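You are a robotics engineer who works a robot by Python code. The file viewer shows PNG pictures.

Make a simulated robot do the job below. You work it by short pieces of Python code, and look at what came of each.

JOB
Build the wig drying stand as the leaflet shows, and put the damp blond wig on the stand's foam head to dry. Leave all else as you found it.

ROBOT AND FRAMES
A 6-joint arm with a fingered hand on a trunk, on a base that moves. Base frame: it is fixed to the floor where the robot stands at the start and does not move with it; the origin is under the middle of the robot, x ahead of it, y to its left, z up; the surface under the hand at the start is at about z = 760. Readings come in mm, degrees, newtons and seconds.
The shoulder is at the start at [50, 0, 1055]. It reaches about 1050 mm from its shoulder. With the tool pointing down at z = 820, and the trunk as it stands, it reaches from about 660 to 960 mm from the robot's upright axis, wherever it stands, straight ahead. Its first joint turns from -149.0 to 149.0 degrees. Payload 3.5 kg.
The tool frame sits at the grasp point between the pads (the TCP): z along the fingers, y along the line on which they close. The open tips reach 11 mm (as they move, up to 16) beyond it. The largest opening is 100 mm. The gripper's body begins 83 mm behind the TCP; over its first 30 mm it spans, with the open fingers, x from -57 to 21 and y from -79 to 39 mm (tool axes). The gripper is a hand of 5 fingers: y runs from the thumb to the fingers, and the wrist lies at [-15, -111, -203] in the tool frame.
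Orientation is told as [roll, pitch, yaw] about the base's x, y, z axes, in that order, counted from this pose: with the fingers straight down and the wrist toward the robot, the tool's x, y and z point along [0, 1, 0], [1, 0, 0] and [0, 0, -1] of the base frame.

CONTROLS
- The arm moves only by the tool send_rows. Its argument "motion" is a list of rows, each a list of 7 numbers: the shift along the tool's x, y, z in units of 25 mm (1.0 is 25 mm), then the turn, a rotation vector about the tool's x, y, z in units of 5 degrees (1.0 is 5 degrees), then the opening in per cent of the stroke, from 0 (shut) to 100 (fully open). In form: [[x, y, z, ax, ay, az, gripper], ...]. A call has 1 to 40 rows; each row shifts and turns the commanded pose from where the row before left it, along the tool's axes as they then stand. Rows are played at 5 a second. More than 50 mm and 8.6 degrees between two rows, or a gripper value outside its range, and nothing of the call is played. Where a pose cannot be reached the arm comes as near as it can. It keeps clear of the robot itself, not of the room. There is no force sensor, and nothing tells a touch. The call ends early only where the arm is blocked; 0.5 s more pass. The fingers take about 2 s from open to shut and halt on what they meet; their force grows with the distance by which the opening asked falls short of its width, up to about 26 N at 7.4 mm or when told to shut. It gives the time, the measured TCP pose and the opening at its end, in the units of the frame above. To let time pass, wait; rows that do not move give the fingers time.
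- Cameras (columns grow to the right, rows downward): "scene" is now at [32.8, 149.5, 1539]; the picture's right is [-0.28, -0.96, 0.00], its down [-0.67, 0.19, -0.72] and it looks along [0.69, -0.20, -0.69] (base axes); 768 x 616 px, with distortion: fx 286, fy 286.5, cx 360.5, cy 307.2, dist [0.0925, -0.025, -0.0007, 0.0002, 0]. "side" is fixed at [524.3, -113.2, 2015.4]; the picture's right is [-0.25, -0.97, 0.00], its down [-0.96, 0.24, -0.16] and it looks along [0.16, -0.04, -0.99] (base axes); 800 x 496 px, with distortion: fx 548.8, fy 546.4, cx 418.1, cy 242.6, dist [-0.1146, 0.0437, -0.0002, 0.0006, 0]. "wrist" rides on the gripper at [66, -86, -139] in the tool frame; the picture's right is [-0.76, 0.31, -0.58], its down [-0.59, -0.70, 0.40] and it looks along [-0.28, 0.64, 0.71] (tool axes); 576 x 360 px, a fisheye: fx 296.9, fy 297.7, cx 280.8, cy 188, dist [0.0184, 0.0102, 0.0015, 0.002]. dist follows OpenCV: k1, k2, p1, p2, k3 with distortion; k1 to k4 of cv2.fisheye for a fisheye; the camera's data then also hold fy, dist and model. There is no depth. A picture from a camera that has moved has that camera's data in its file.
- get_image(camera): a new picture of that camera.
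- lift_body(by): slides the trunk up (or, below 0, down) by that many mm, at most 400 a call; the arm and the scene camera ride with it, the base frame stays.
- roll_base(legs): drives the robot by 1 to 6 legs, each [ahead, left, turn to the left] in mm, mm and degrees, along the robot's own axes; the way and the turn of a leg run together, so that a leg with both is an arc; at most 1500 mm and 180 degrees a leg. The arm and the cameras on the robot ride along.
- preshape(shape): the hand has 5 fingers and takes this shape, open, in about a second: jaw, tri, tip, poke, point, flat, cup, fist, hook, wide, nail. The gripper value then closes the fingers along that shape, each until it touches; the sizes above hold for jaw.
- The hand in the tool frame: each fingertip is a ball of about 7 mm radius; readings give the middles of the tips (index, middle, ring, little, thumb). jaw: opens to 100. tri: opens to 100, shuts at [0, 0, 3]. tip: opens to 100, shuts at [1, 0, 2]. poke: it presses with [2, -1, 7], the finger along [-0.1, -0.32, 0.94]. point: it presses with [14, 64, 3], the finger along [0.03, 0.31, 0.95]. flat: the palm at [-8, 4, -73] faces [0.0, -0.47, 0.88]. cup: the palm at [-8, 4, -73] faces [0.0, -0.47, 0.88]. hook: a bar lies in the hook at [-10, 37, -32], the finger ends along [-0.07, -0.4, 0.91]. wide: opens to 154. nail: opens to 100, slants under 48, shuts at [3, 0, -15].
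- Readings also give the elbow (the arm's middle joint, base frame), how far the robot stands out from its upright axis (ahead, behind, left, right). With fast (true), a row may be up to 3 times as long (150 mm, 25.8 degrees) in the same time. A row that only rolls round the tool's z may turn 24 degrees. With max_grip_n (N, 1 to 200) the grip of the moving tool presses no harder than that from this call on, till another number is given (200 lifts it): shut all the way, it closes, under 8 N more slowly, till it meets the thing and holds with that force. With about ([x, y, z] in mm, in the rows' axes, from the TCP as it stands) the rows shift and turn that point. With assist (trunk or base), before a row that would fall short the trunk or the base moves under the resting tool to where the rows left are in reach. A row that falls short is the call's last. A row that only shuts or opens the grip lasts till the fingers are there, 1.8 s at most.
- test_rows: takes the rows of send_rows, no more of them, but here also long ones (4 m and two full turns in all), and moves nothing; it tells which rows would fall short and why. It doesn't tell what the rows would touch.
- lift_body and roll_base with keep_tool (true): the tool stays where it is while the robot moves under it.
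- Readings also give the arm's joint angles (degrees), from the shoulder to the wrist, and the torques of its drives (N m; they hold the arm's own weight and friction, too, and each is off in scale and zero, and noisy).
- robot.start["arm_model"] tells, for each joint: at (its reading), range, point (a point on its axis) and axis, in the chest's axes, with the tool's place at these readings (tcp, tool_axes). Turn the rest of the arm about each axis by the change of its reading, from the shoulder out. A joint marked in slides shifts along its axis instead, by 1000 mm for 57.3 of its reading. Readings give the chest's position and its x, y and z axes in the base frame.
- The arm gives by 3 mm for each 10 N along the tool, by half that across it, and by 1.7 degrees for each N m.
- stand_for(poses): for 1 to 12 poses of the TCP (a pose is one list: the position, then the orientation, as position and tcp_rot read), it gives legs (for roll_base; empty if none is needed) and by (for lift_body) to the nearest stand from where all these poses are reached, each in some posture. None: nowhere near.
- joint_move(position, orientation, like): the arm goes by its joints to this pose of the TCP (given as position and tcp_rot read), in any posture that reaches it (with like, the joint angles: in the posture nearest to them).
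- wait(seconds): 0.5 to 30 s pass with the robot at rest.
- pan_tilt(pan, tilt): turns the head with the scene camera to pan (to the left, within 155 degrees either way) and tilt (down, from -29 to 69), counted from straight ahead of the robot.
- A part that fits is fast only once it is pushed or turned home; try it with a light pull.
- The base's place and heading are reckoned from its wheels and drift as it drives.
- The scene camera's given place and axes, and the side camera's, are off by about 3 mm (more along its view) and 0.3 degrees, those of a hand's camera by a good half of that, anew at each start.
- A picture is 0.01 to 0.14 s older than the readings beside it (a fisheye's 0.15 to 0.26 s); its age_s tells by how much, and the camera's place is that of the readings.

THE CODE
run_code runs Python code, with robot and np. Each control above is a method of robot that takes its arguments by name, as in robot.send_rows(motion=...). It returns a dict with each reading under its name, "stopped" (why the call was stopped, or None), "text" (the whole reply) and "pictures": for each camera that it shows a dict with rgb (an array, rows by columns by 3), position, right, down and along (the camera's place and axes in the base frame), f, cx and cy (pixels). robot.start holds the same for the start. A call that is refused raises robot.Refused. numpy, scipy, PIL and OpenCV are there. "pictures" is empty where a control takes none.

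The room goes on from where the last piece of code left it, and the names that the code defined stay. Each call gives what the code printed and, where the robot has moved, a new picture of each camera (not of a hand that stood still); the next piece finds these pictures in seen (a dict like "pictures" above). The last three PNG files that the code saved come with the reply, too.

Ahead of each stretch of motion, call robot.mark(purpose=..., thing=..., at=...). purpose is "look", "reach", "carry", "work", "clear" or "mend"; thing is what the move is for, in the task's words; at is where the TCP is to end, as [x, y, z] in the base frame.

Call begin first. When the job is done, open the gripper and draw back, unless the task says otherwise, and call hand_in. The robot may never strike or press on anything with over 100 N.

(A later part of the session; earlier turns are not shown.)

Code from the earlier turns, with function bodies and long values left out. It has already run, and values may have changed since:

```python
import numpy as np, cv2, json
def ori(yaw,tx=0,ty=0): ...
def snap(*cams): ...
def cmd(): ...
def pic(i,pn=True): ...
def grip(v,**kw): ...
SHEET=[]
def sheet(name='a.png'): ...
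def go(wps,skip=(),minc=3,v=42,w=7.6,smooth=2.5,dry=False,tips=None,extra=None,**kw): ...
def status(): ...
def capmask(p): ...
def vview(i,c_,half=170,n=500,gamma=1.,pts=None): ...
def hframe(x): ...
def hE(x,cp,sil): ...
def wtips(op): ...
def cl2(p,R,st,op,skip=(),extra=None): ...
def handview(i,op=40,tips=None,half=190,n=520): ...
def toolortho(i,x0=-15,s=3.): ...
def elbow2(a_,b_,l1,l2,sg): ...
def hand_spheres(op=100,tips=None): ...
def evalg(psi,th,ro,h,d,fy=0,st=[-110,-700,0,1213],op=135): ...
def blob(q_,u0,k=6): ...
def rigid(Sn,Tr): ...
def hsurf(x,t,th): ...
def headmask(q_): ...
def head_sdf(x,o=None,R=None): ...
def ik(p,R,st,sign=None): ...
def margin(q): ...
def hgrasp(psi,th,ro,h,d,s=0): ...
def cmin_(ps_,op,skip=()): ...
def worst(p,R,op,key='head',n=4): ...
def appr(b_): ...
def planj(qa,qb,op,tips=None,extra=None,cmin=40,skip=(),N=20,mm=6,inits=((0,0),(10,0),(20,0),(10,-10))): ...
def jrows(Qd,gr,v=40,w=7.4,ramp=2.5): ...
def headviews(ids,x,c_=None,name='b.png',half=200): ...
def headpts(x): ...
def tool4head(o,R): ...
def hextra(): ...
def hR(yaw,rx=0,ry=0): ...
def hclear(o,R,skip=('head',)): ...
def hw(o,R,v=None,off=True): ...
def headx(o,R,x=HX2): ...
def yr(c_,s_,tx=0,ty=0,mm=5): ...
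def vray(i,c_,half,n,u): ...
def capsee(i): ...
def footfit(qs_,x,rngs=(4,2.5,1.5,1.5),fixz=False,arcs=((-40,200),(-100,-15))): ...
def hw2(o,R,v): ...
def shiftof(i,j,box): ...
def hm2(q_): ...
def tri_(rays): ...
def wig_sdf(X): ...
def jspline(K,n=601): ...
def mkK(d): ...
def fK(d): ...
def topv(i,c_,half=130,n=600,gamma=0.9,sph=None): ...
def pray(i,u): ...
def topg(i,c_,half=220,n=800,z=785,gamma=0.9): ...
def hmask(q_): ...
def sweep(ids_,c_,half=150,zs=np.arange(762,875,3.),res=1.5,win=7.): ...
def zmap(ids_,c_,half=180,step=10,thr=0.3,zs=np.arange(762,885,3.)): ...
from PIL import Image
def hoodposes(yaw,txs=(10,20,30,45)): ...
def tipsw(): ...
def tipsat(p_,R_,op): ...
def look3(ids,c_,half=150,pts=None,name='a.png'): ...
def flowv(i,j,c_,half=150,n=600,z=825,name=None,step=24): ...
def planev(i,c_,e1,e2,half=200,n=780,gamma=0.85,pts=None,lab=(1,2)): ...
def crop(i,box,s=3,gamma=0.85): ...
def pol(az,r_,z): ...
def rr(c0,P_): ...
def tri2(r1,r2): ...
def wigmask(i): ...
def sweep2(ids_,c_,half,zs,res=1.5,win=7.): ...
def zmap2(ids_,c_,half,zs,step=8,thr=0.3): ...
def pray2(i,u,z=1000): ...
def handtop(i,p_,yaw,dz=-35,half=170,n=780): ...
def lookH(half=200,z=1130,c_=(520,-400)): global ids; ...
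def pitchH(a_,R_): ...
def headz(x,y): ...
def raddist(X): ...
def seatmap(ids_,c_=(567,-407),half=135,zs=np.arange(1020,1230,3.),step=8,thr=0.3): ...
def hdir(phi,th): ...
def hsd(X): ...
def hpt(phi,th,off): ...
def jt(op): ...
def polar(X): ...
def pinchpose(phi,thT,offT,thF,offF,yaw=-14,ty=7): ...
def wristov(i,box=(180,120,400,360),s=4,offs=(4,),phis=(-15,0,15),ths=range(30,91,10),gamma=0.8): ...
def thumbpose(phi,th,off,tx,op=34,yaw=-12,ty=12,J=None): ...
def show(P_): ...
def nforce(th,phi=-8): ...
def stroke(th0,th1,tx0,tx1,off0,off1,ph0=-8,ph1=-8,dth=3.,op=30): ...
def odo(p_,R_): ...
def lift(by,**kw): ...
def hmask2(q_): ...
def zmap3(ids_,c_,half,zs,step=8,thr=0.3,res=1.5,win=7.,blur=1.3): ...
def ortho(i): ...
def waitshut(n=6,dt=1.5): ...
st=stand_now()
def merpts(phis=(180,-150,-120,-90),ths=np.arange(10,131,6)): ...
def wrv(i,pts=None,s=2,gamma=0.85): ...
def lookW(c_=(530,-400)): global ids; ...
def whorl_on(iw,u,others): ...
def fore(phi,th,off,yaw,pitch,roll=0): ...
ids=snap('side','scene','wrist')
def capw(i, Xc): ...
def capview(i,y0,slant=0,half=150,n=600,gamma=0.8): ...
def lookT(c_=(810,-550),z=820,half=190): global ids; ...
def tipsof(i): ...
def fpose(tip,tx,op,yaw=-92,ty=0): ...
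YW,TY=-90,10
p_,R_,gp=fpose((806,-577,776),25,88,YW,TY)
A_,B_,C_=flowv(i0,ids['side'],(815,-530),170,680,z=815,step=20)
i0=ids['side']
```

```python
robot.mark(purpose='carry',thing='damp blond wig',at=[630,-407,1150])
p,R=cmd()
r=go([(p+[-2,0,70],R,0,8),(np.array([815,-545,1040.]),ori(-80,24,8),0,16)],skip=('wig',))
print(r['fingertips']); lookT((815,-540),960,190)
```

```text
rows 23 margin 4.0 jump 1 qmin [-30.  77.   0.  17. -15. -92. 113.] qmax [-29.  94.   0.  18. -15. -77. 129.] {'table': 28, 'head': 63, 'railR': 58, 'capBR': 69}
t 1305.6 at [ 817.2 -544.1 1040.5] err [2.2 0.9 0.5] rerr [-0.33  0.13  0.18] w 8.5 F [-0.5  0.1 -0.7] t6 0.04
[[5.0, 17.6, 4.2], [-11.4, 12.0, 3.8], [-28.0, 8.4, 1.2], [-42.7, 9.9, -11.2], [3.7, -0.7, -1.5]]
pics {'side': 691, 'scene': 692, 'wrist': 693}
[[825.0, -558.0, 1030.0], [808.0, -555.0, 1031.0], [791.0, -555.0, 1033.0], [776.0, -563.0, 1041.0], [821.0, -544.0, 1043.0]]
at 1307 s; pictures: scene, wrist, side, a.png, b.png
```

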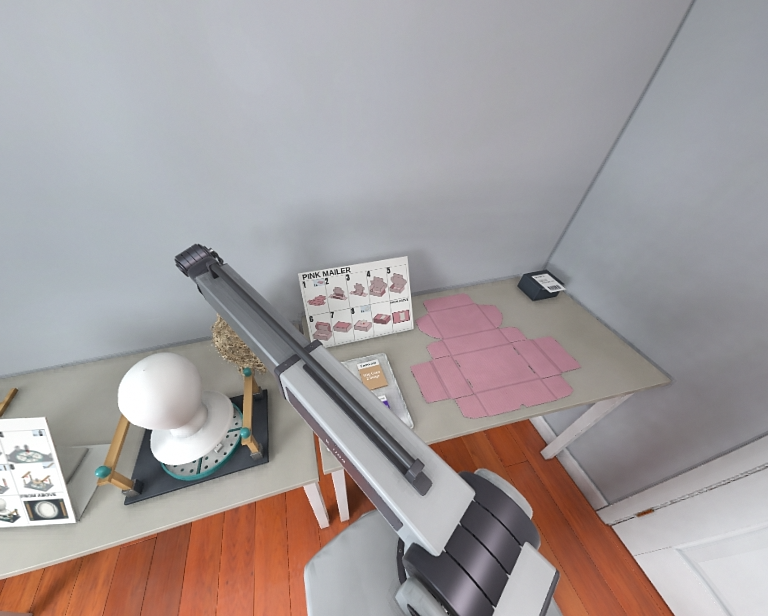

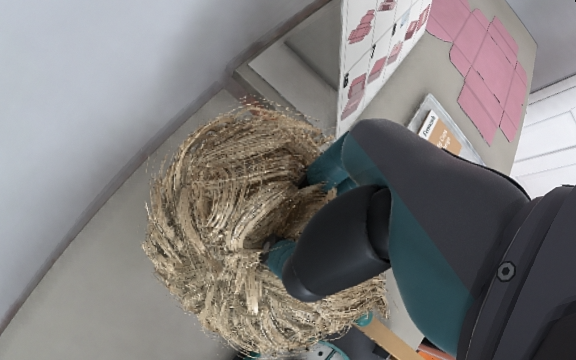

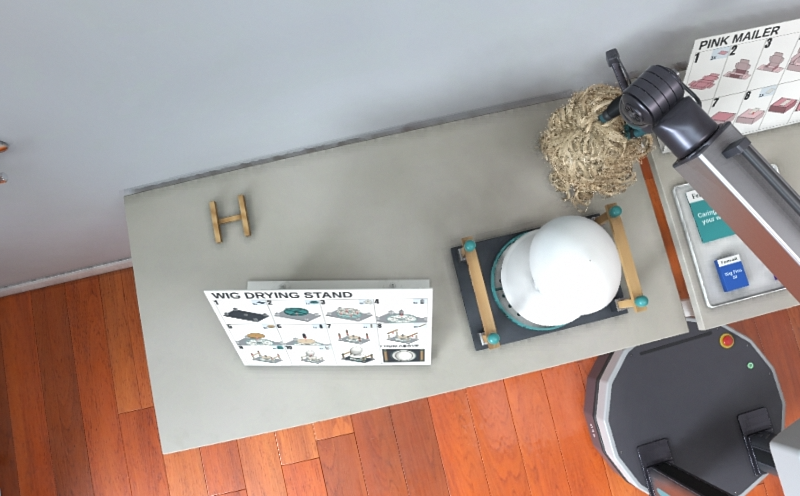

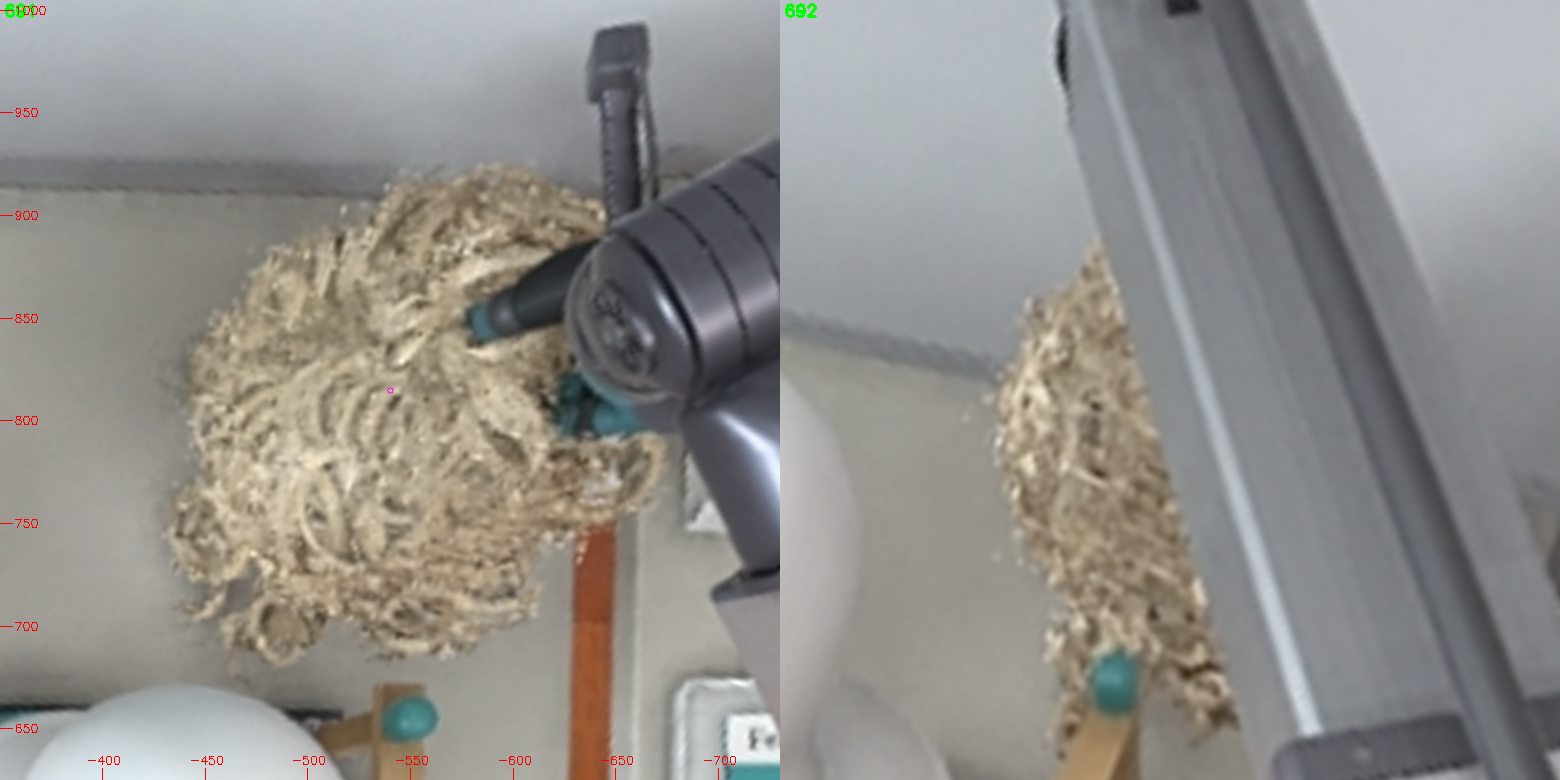

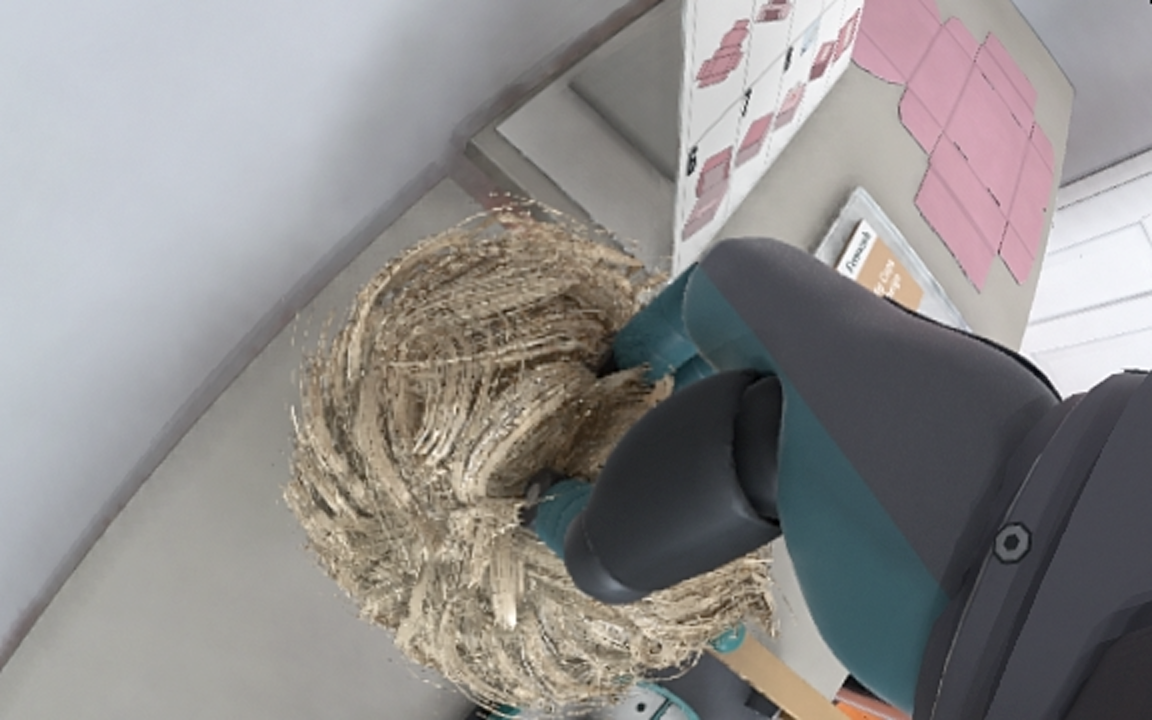

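```python
WPS=[((790,-535,1230),ori(-62,24,8),0,26),((700,-480,1385),ori(-35,22,8),0,26),((560,-420,1410),ori(-8,20,8),0,26),((440,-400,1390),ori(10,20,8),0,22)]
tr=go(WPS,skip=('wig',),dry=True)
for yaw in (0,15,30):
    print(yaw,[round(margin(ik(np.array(p_,float),ori(yaw,tx,8),st)[0])) for p_,tx in [((440,-400,1390),20),((420,-400,1300),20),((420,-400,1220),20),((480,-405,1200),20),((565,-407,1180),22),((620,-407,1155),32),((640,-407,1125),42)]])
```

```text
rows 30 margin 5.2 jump 3 qmin [ -55.   95.    0.   12.  -15. -109.   46.] qmax [-29. 126.   0.  18.  -8. -93. 112.] {}
0 [5, 10, 17, 20, 23, 19, 15]
15 [7, 12, 19, 22, 24, 19, 10]
30 [8, 14, 20, 23, 25, 18, 5]
at 1307 s; pictures: none, as the robot has not moved
```

```python
WPS=[((790,-535,1230),ori(-62,24,8),0,24),((700,-480,1380),ori(-35,22,8),0,24),((560,-420,1405),ori(-8,20,8),0,24),((460,-400,1390),ori(8,20,8),0,18)]
r=go(WPS,skip=('wig',)); print(r['fingertips'])
ids=snap('side','scene','wrist')
SHEET.clear(); SHEET.append(topg(ids['side'],(460,-400),170,780,z=1290,gamma=1.0)); SHEET.append(vview(ids['scene'],(450,-400,1280),200,780,gamma=0.85)); sheet('a.png')
Image.fromarray(wrv(ids['wrist'])).save('b.png')
```

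```text
rows 32 margin 5.7 jump 3 qmin [ -54.   95.    0.   13.  -15. -108.   46.] qmax [-29. 125.   0.  18.  -8. -93. 112.] {}
t 1319.5 at [ 462.6 -401.  1391.4] err [ 2.6 -1.   1.4] rerr [-0.21  0.17 -0.03] w 5.4 F [ 0.5  0.9 -5.1] t6 -0.03
[[8.0, 16.7, 4.4], [-11.4, 7.2, 2.7], [-28.3, 6.9, 0.3], [-43.0, 7.5, -11.9], [10.3, -0.3, -0.9]]
pics {'side': 694, 'scene': 695, 'wrist': 696}
at 1321 s; pictures: scene, wrist, side, a.png, b.png
```

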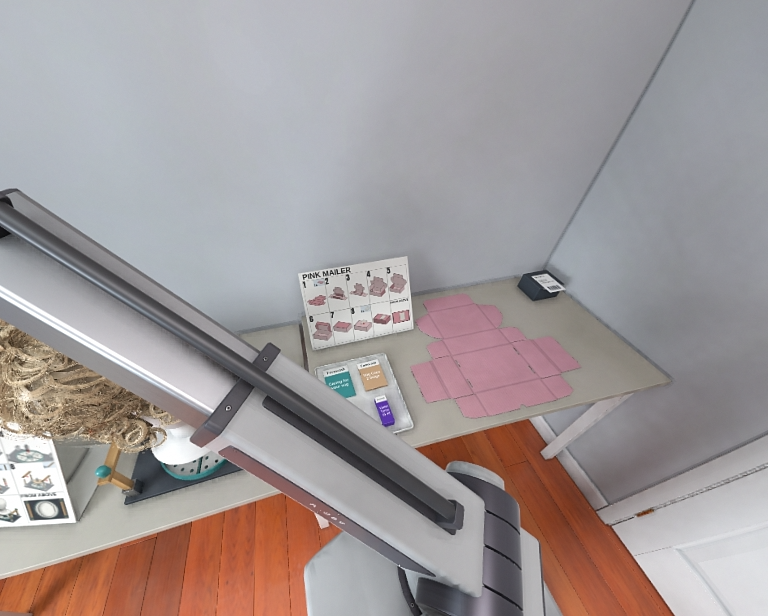

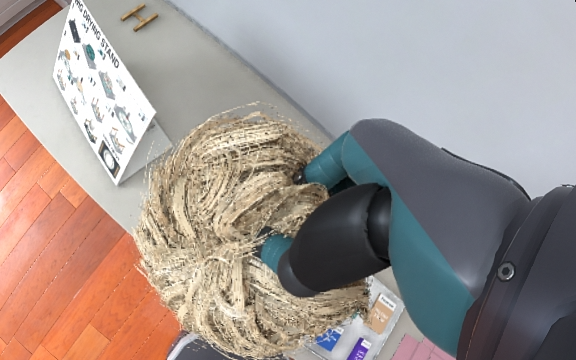

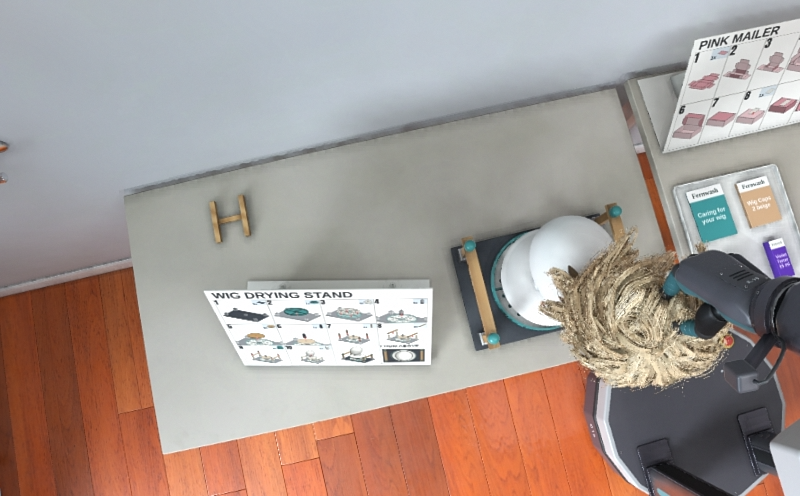

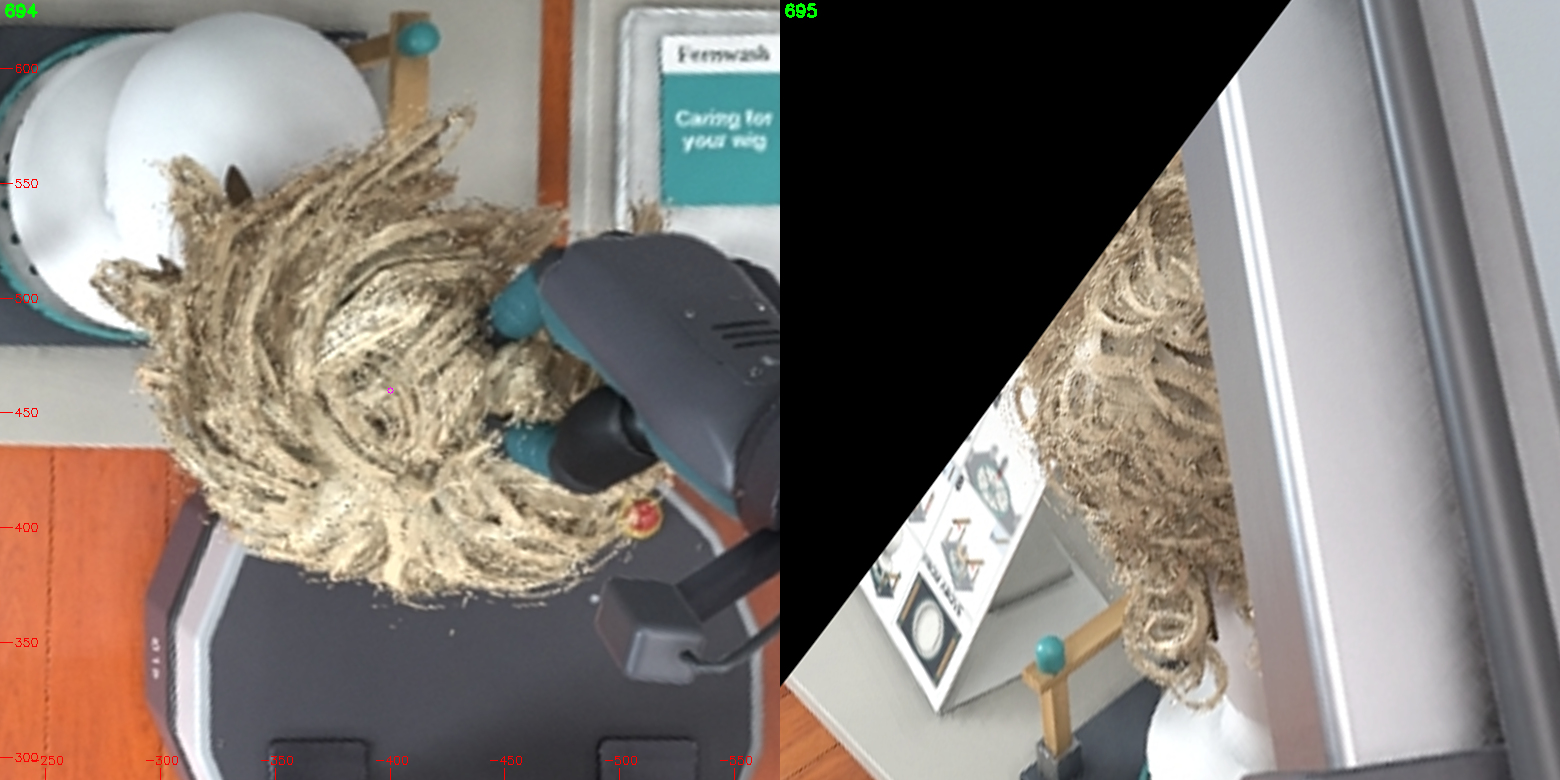

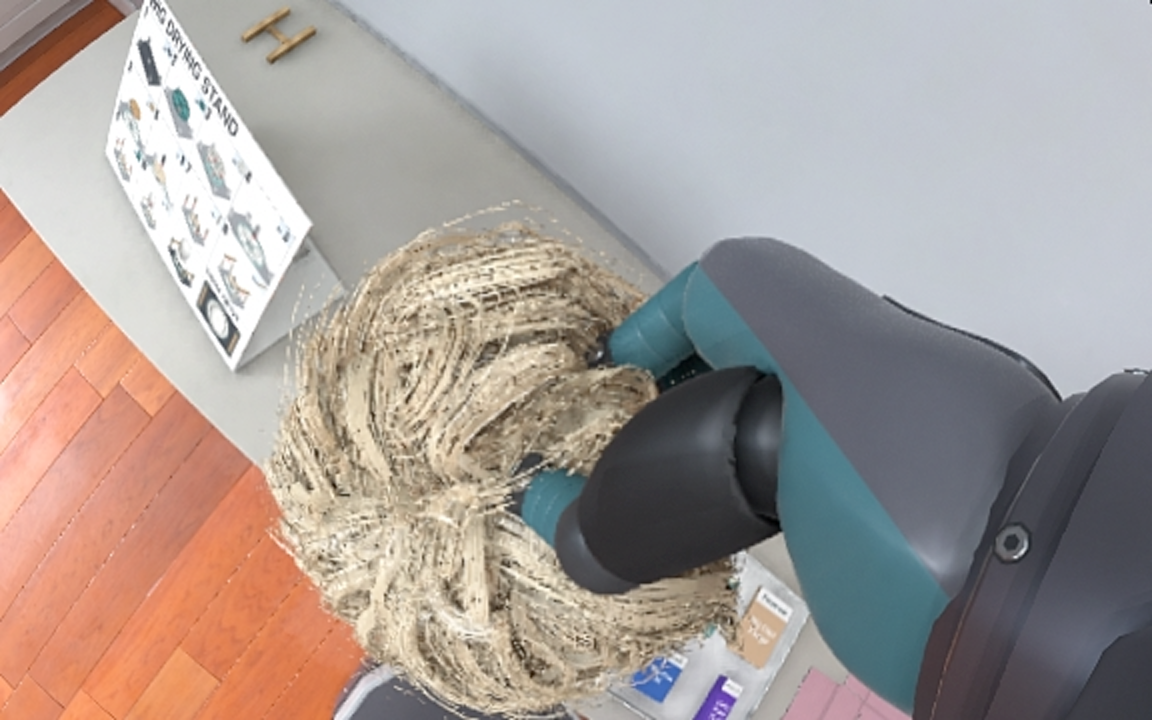

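```python
r=go([((438,-393,1290),ori(14,20,8),0,20),((448,-393,1210),ori(16,20,8),0,14),((495,-395,1182),ori(16,20,8),0,9)],skip=('wig',)); print(r['fingertips'])
lookW((520,-400))
```

```text
rows 21 margin 6.8 jump 1 qmin [ -55.  108.    0.    8.   -8. -108.   38.] qmax [-50. 125.   0.  12.  -5. -90.  46.] {'head': 41}
t 1330.2 at [ 497.8 -396.1 1182.3] err [ 2.8 -1.1  0.3] rerr [ 0.06  0.12 -0.13] w 4.8 F [-0.5 -0.3 -1.9] t6 0.04
[[8.0, 16.7, 4.4], [-10.9, 5.9, 2.8], [-28.2, 6.2, -0.7], [-43.0, 7.5, -11.9], [11.4, -0.5, -1.7]]
pics {'side': 697, 'scene': 698, 'wrist': 699}
[[510.0, -384.0, 1174.0], [505.0, -405.0, 1176.0], [510.0, -422.0, 1177.0], [519.0, -436.0, 1185.0], [495.0, -385.0, 1186.0]]
at 1332 s; pictures: scene, wrist, side, a.png, b.png
```

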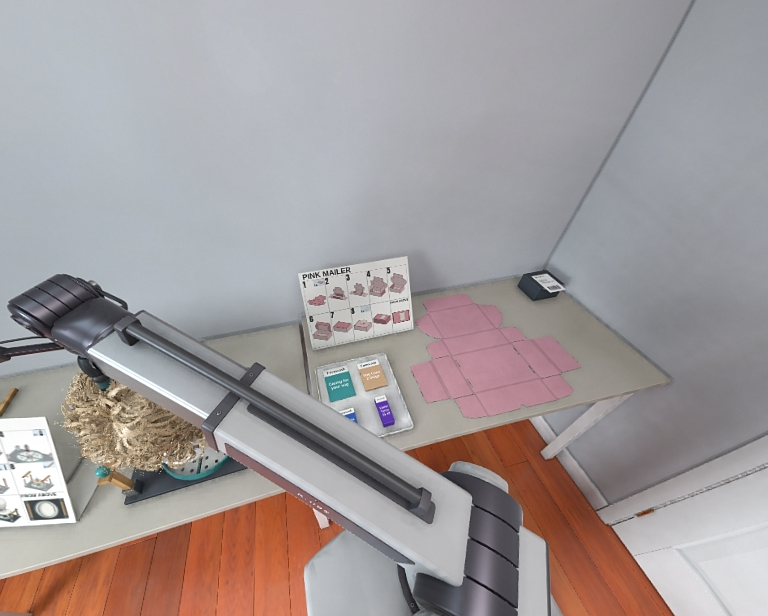

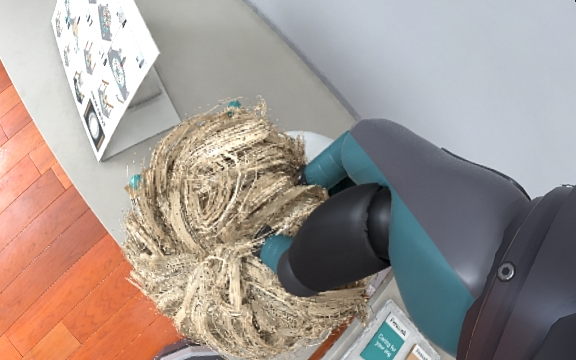

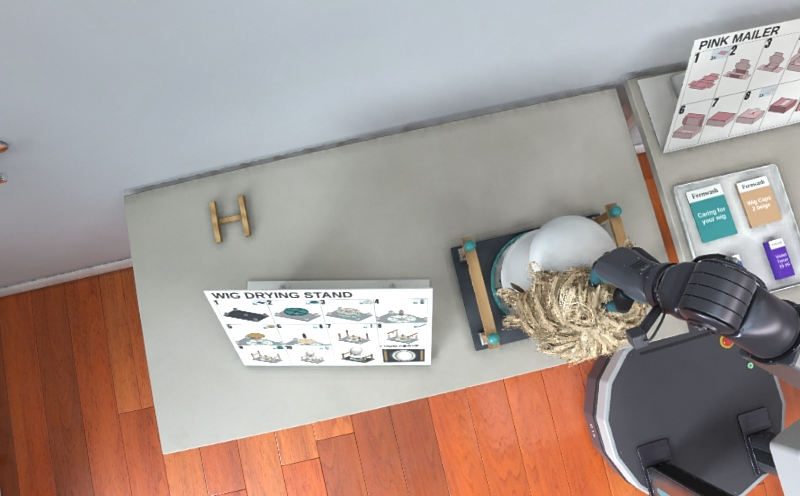

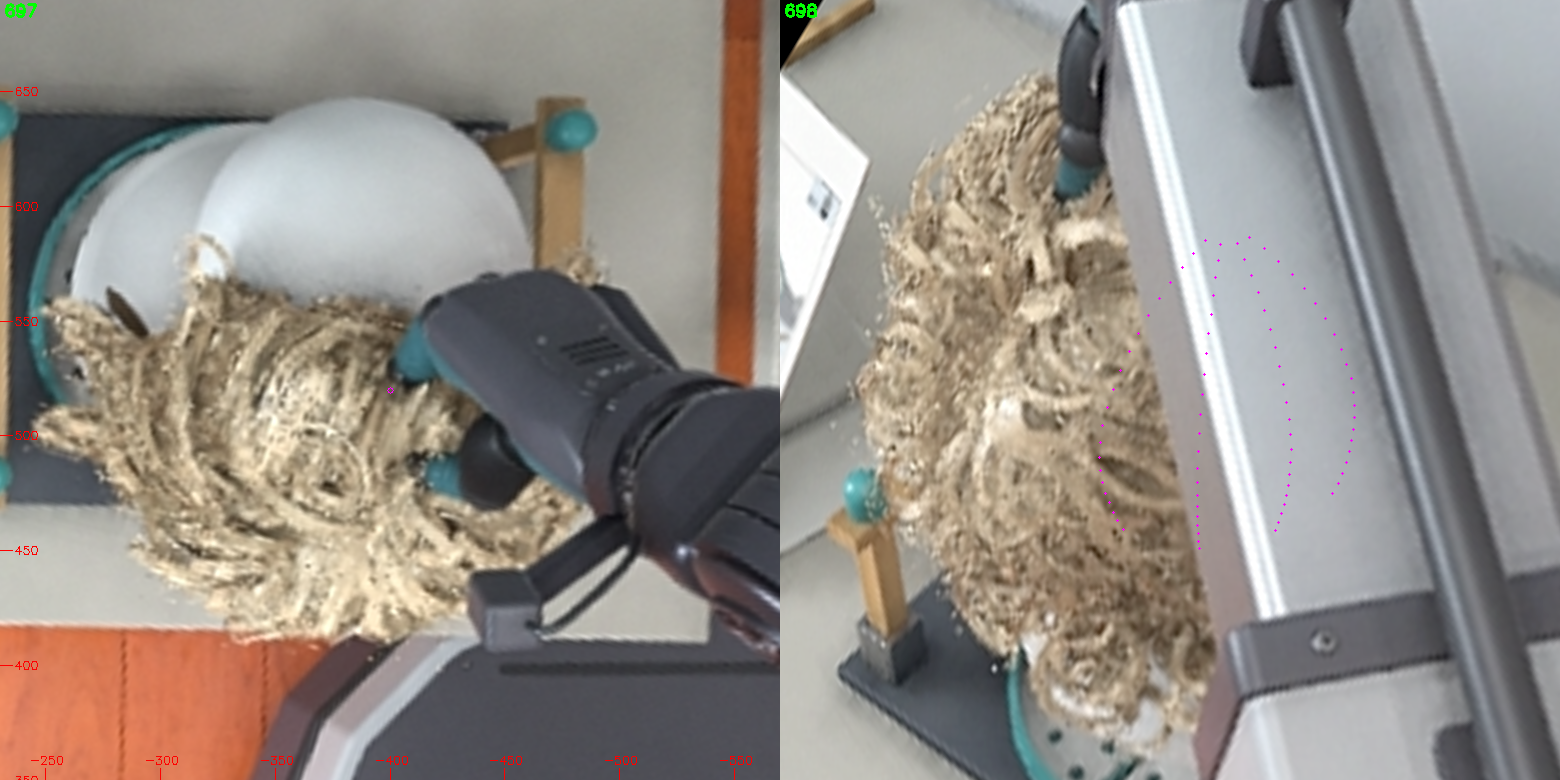

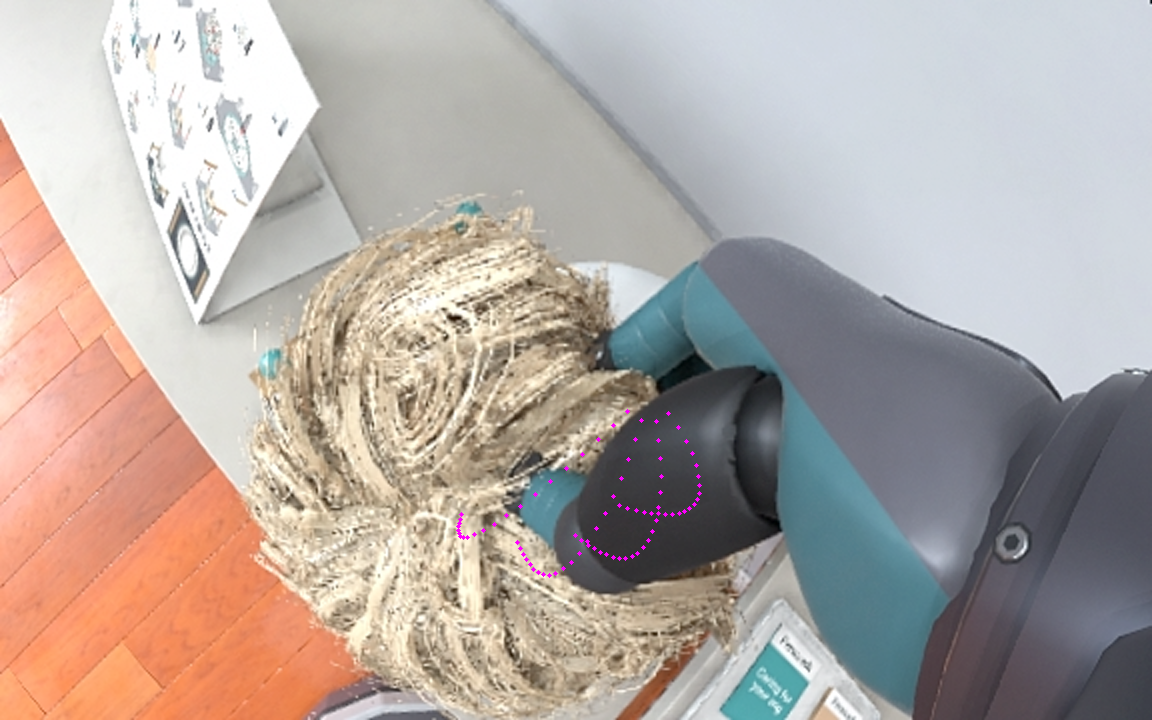

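```python
r=go([((575,-401,1184),ori(20,22,8),0,7)],skip=('wig',)); print(r['fingertips'])
lookW((550,-400))
```

```text
rows 15 margin 24.6 jump 1 qmin [-50. 107.   0.   9.  -4. -90.  28.] qmax [-44. 108.   0.  12.  -0. -90.  38.] {'head': 27}
t 1335.4 at [ 579.2 -401.7 1184. ] err [ 4.2 -0.7  0. ] rerr [ 0.03 -0.09  0.3 ] w 0.0 F [-0.9 -0.4 -1.4] t6 0.08
[[7.8, 13.7, 3.7], [-9.0, 2.4, 2.4], [-26.2, 1.0, 0.8], [-41.7, 2.6, -12.8], [8.4, -3.5, 1.5]]
pics {'side': 700, 'scene': 701, 'wrist': 702}
[[587.0, -390.0, 1176.0], [583.0, -409.0, 1180.0], [587.0, -426.0, 1180.0], [599.0, -440.0, 1189.0], [573.0, -395.0, 1185.0]]
at 1337 s; pictures: scene, wrist, side, a.png, b.png
```

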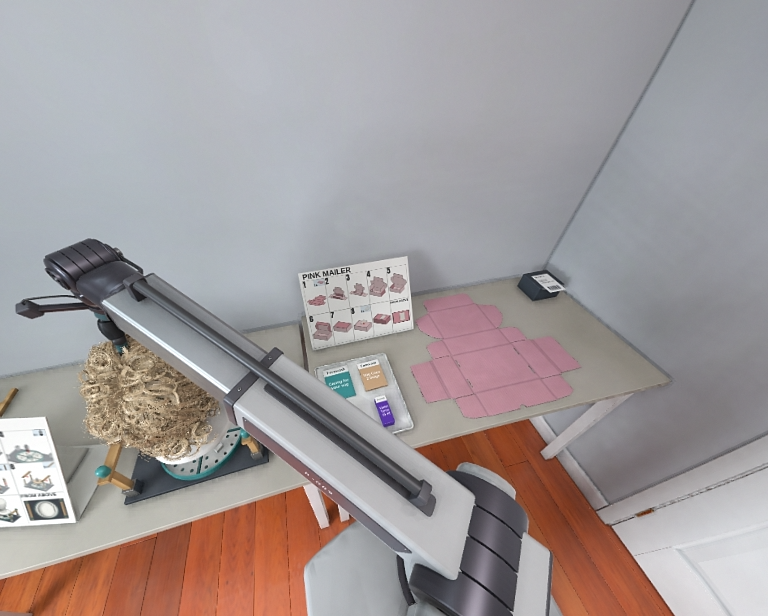

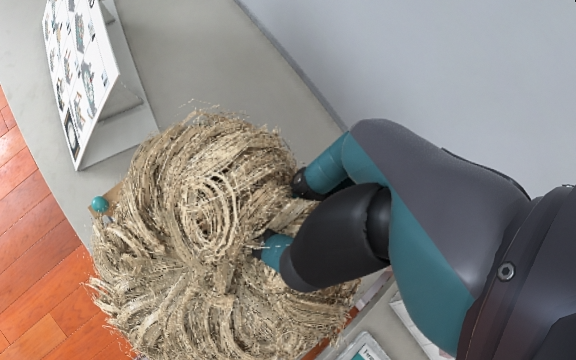

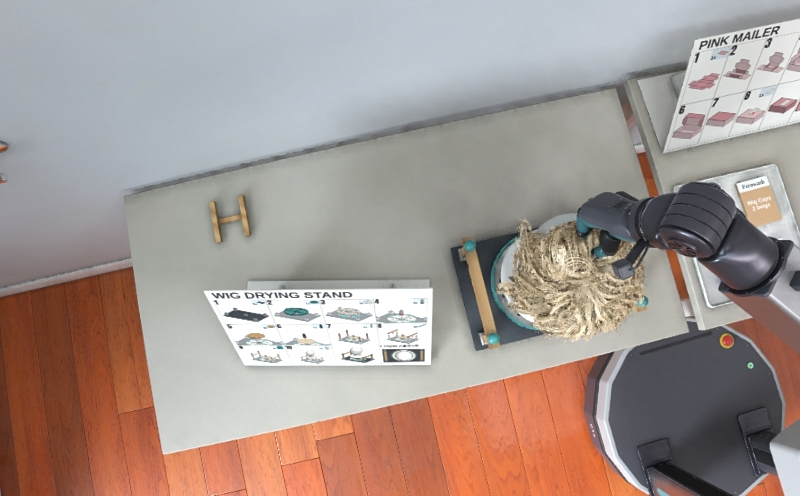

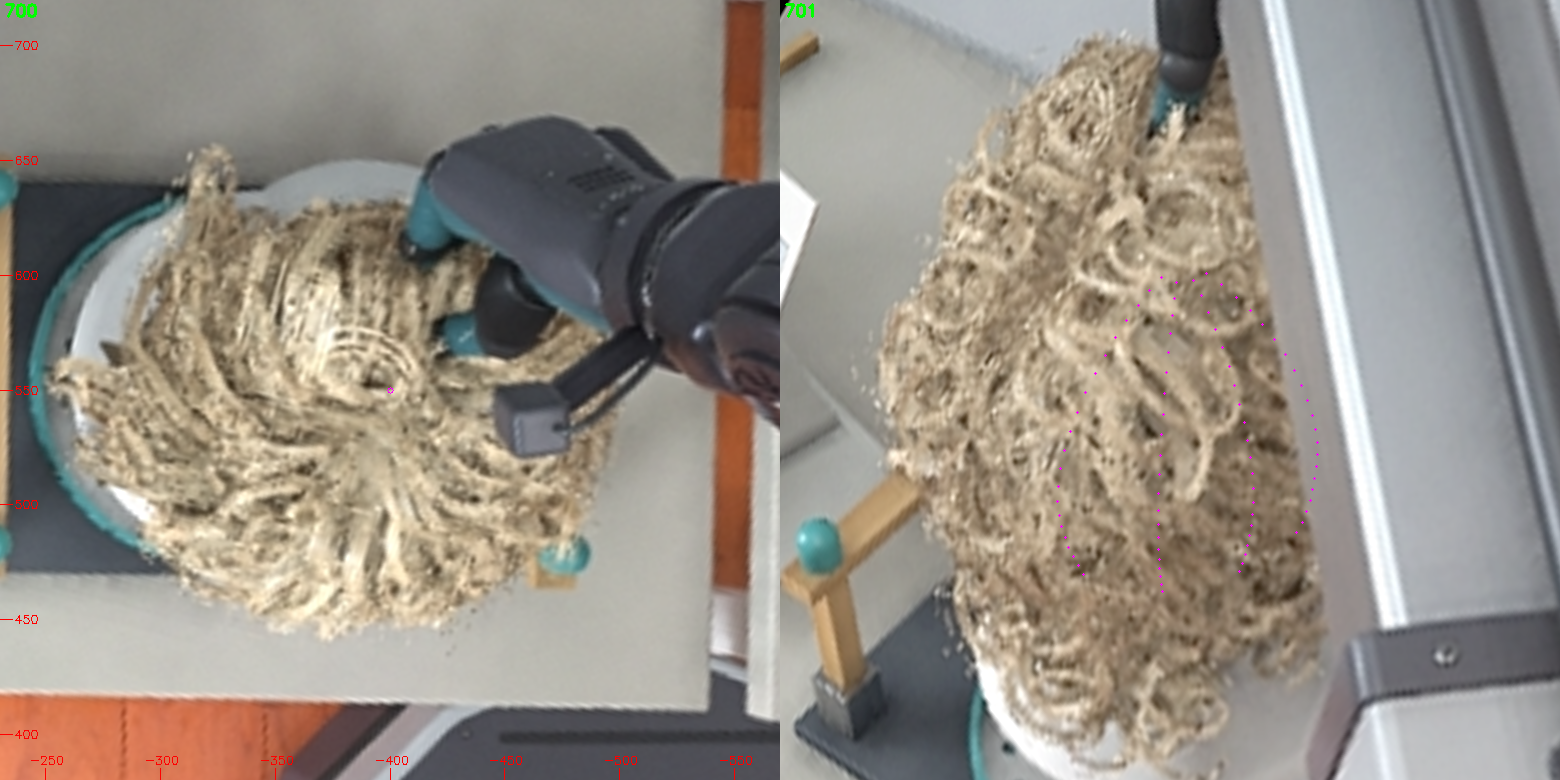

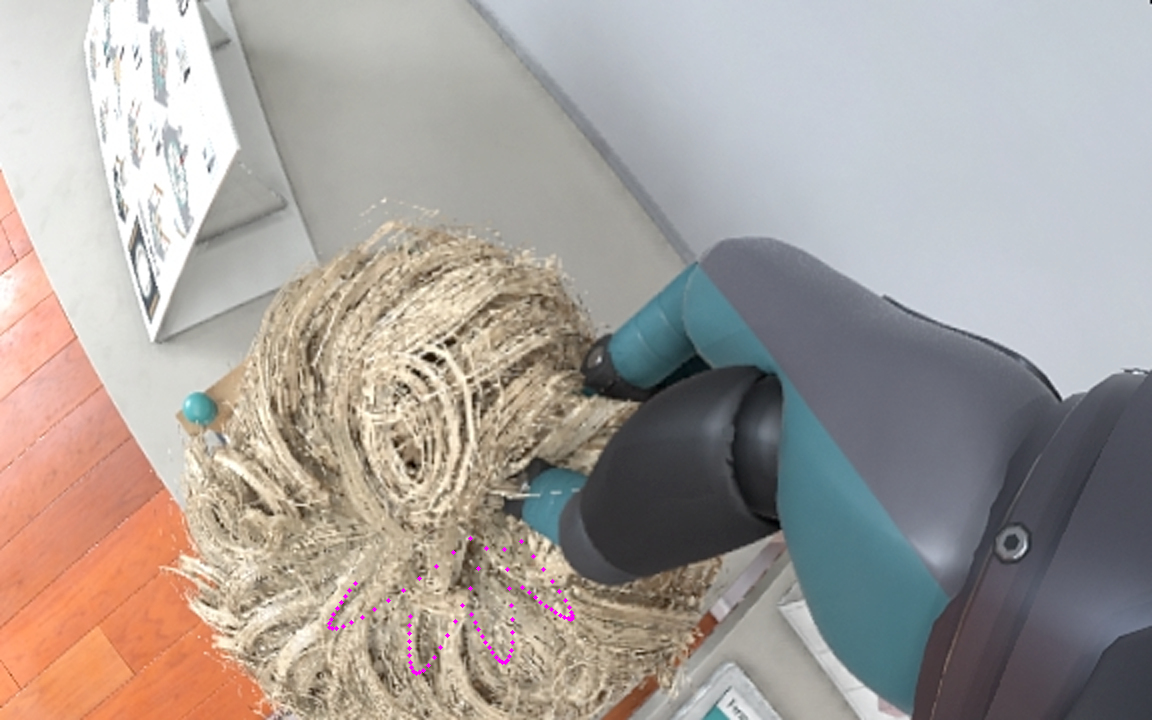

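```python
r=go([((610,-406,1177),ori(24,26,10),0,4)],skip=('wig',),w=2); print(r['fingertips'])
lookW((570,-400))
```

```text
rows 13 margin 22.7 jump 1 qmin [-44. 106.   0.  12.  -0. -92.  23.] qmax [-40. 107.   0.  14.   4. -90.  28.] {'head': 28}
t 1339.8 at [ 613.3 -406.9 1176. ] err [ 3.3 -0.9 -1. ] rerr [-0.16 -0.07  0.09] w 0.0 F [-1.3 -0.1 -1. ] t6 0.05
[[7.8, 13.7, 3.7], [-9.0, 2.4, 2.4], [-26.2, 1.0, 0.8], [-41.7, 2.6, -12.8], [8.4, -3.5, 1.5]]
pics {'side': 703, 'scene': 704, 'wrist': 705}
[[620.0, -395.0, 1168.0], [617.0, -414.0, 1171.0], [622.0, -431.0, 1171.0], [635.0, -444.0, 1180.0], [607.0, -400.0, 1177.0]]
at 1341 s; pictures: scene, wrist, side, a.png, b.png
```

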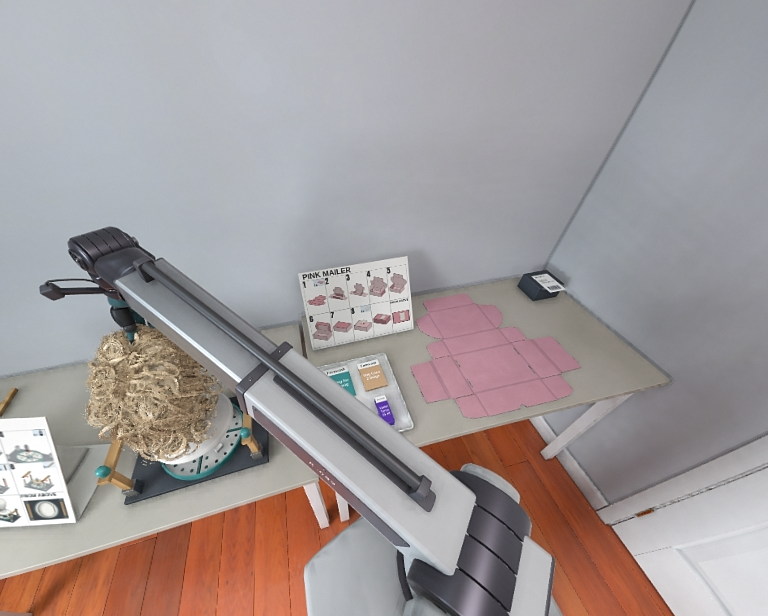

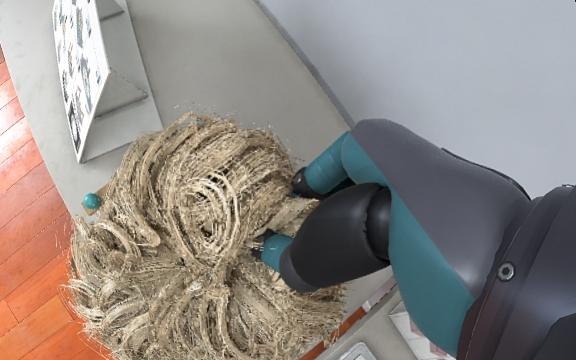

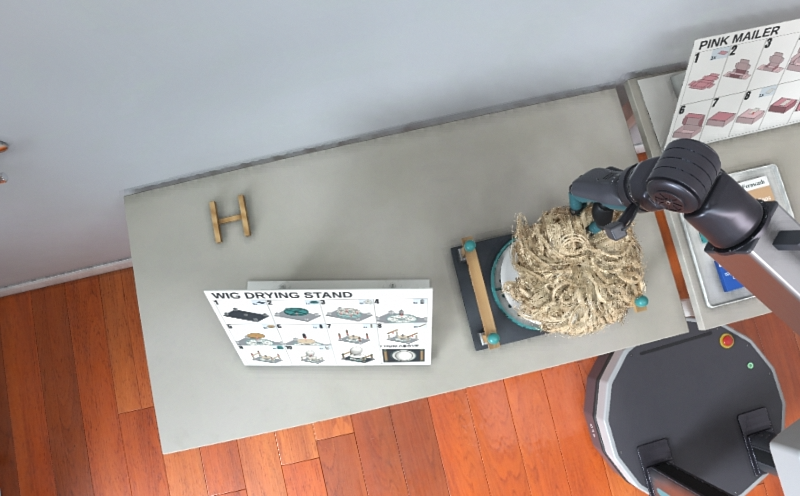

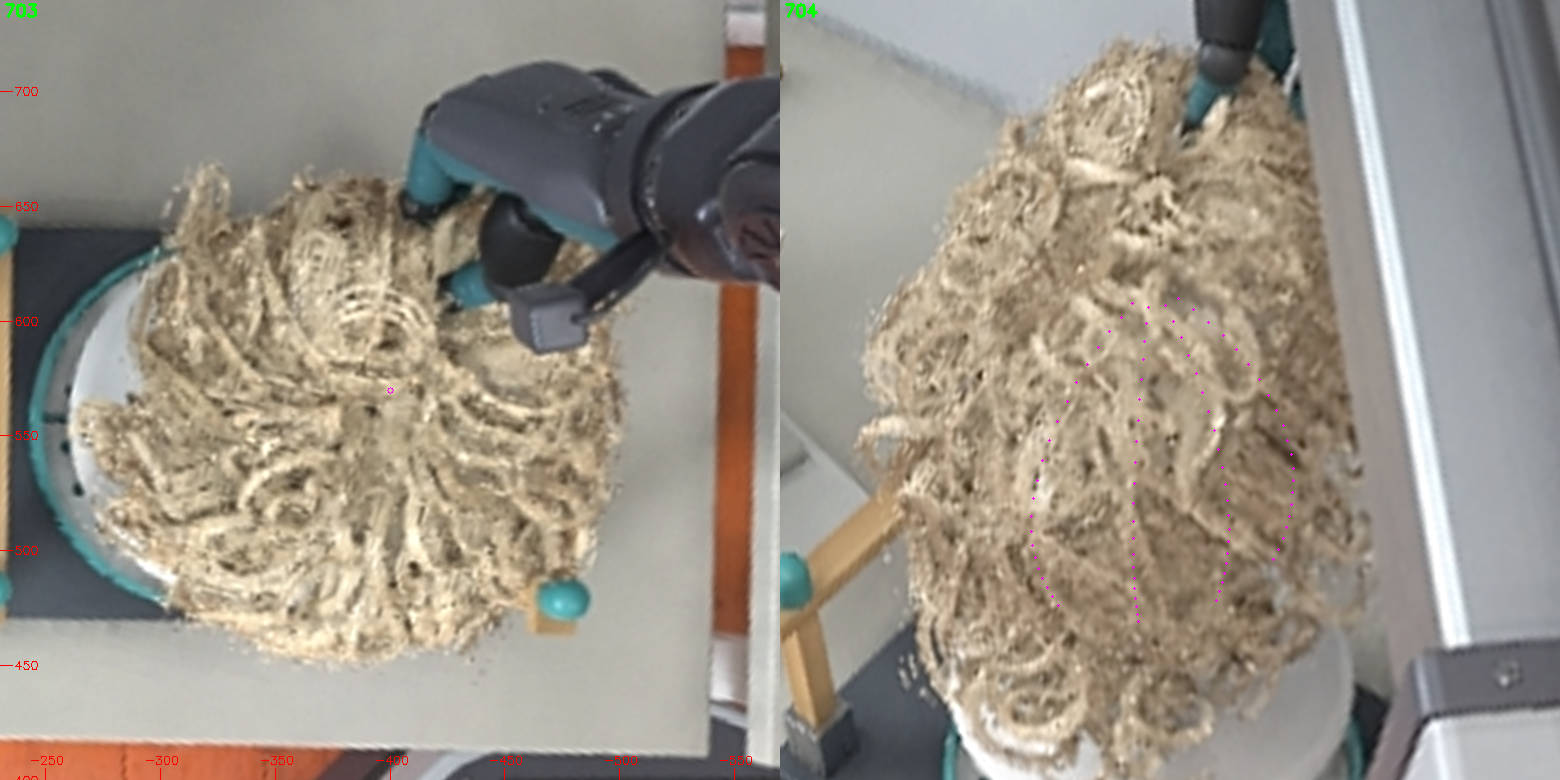

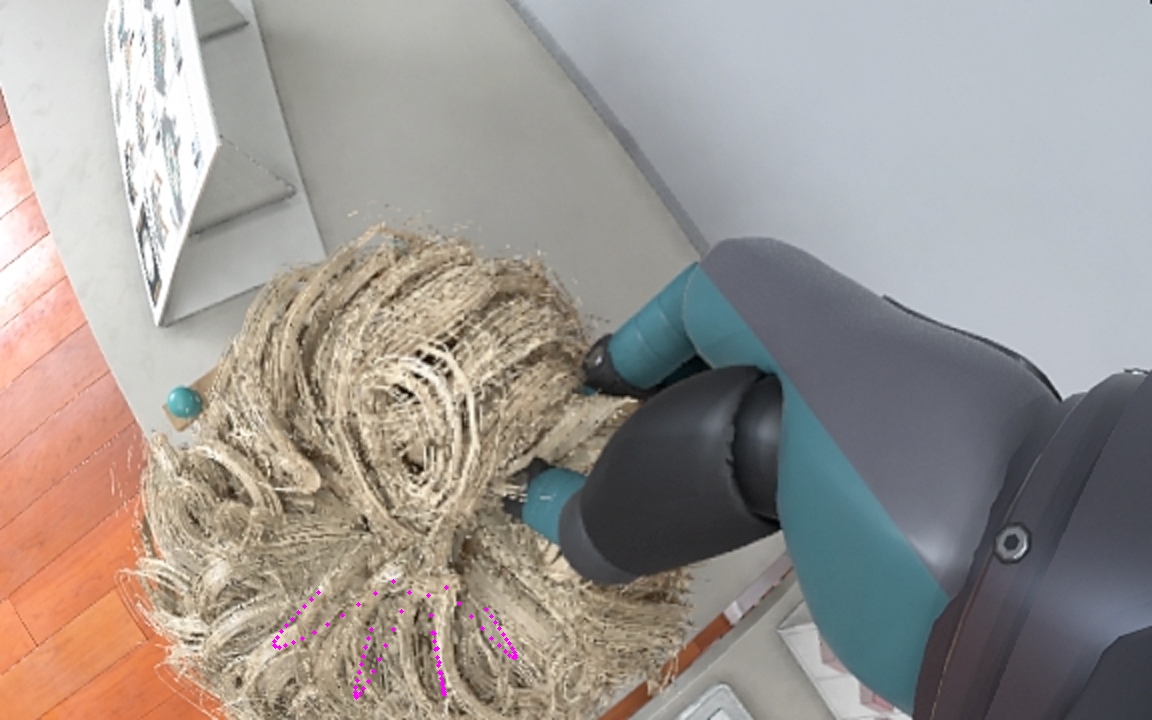

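```python
A_=np.hstack([topg(i,(570,-400),150,780,z=1130,gamma=1.15) for i in (562,703)])
Image.fromarray(A_).save('a.png')
B_=np.hstack([vview(i,(570,-425,1070),170,780,gamma=0.9) for i in (563,704)])
Image.fromarray(B_).save('b.png')
cs=np.array(pic(703)['position'])
for u in [(200,275),(195,280),(205,272)]:
    X,e=tri_([rr(cs,(556,-395,1130)),pray2(705,u)]); print('whorl',X.round(0),e,polar(X))
Image.fromarray(crop(705,(50,100,370,360),s=4,gamma=1.1)).save('c.png')
```

```text
whorl [ 558. -406. 1096.] [0.6, 0.6] (168, 17, -44)
whorl [ 555. -403. 1108.] [2.0, 2.0] (161, 16, -31)
whorl [ 560. -408. 1084.] [2.6, 2.6] (-173, 20, -56)
at 1341 s; pictures: a.png, b.png, c.png
```

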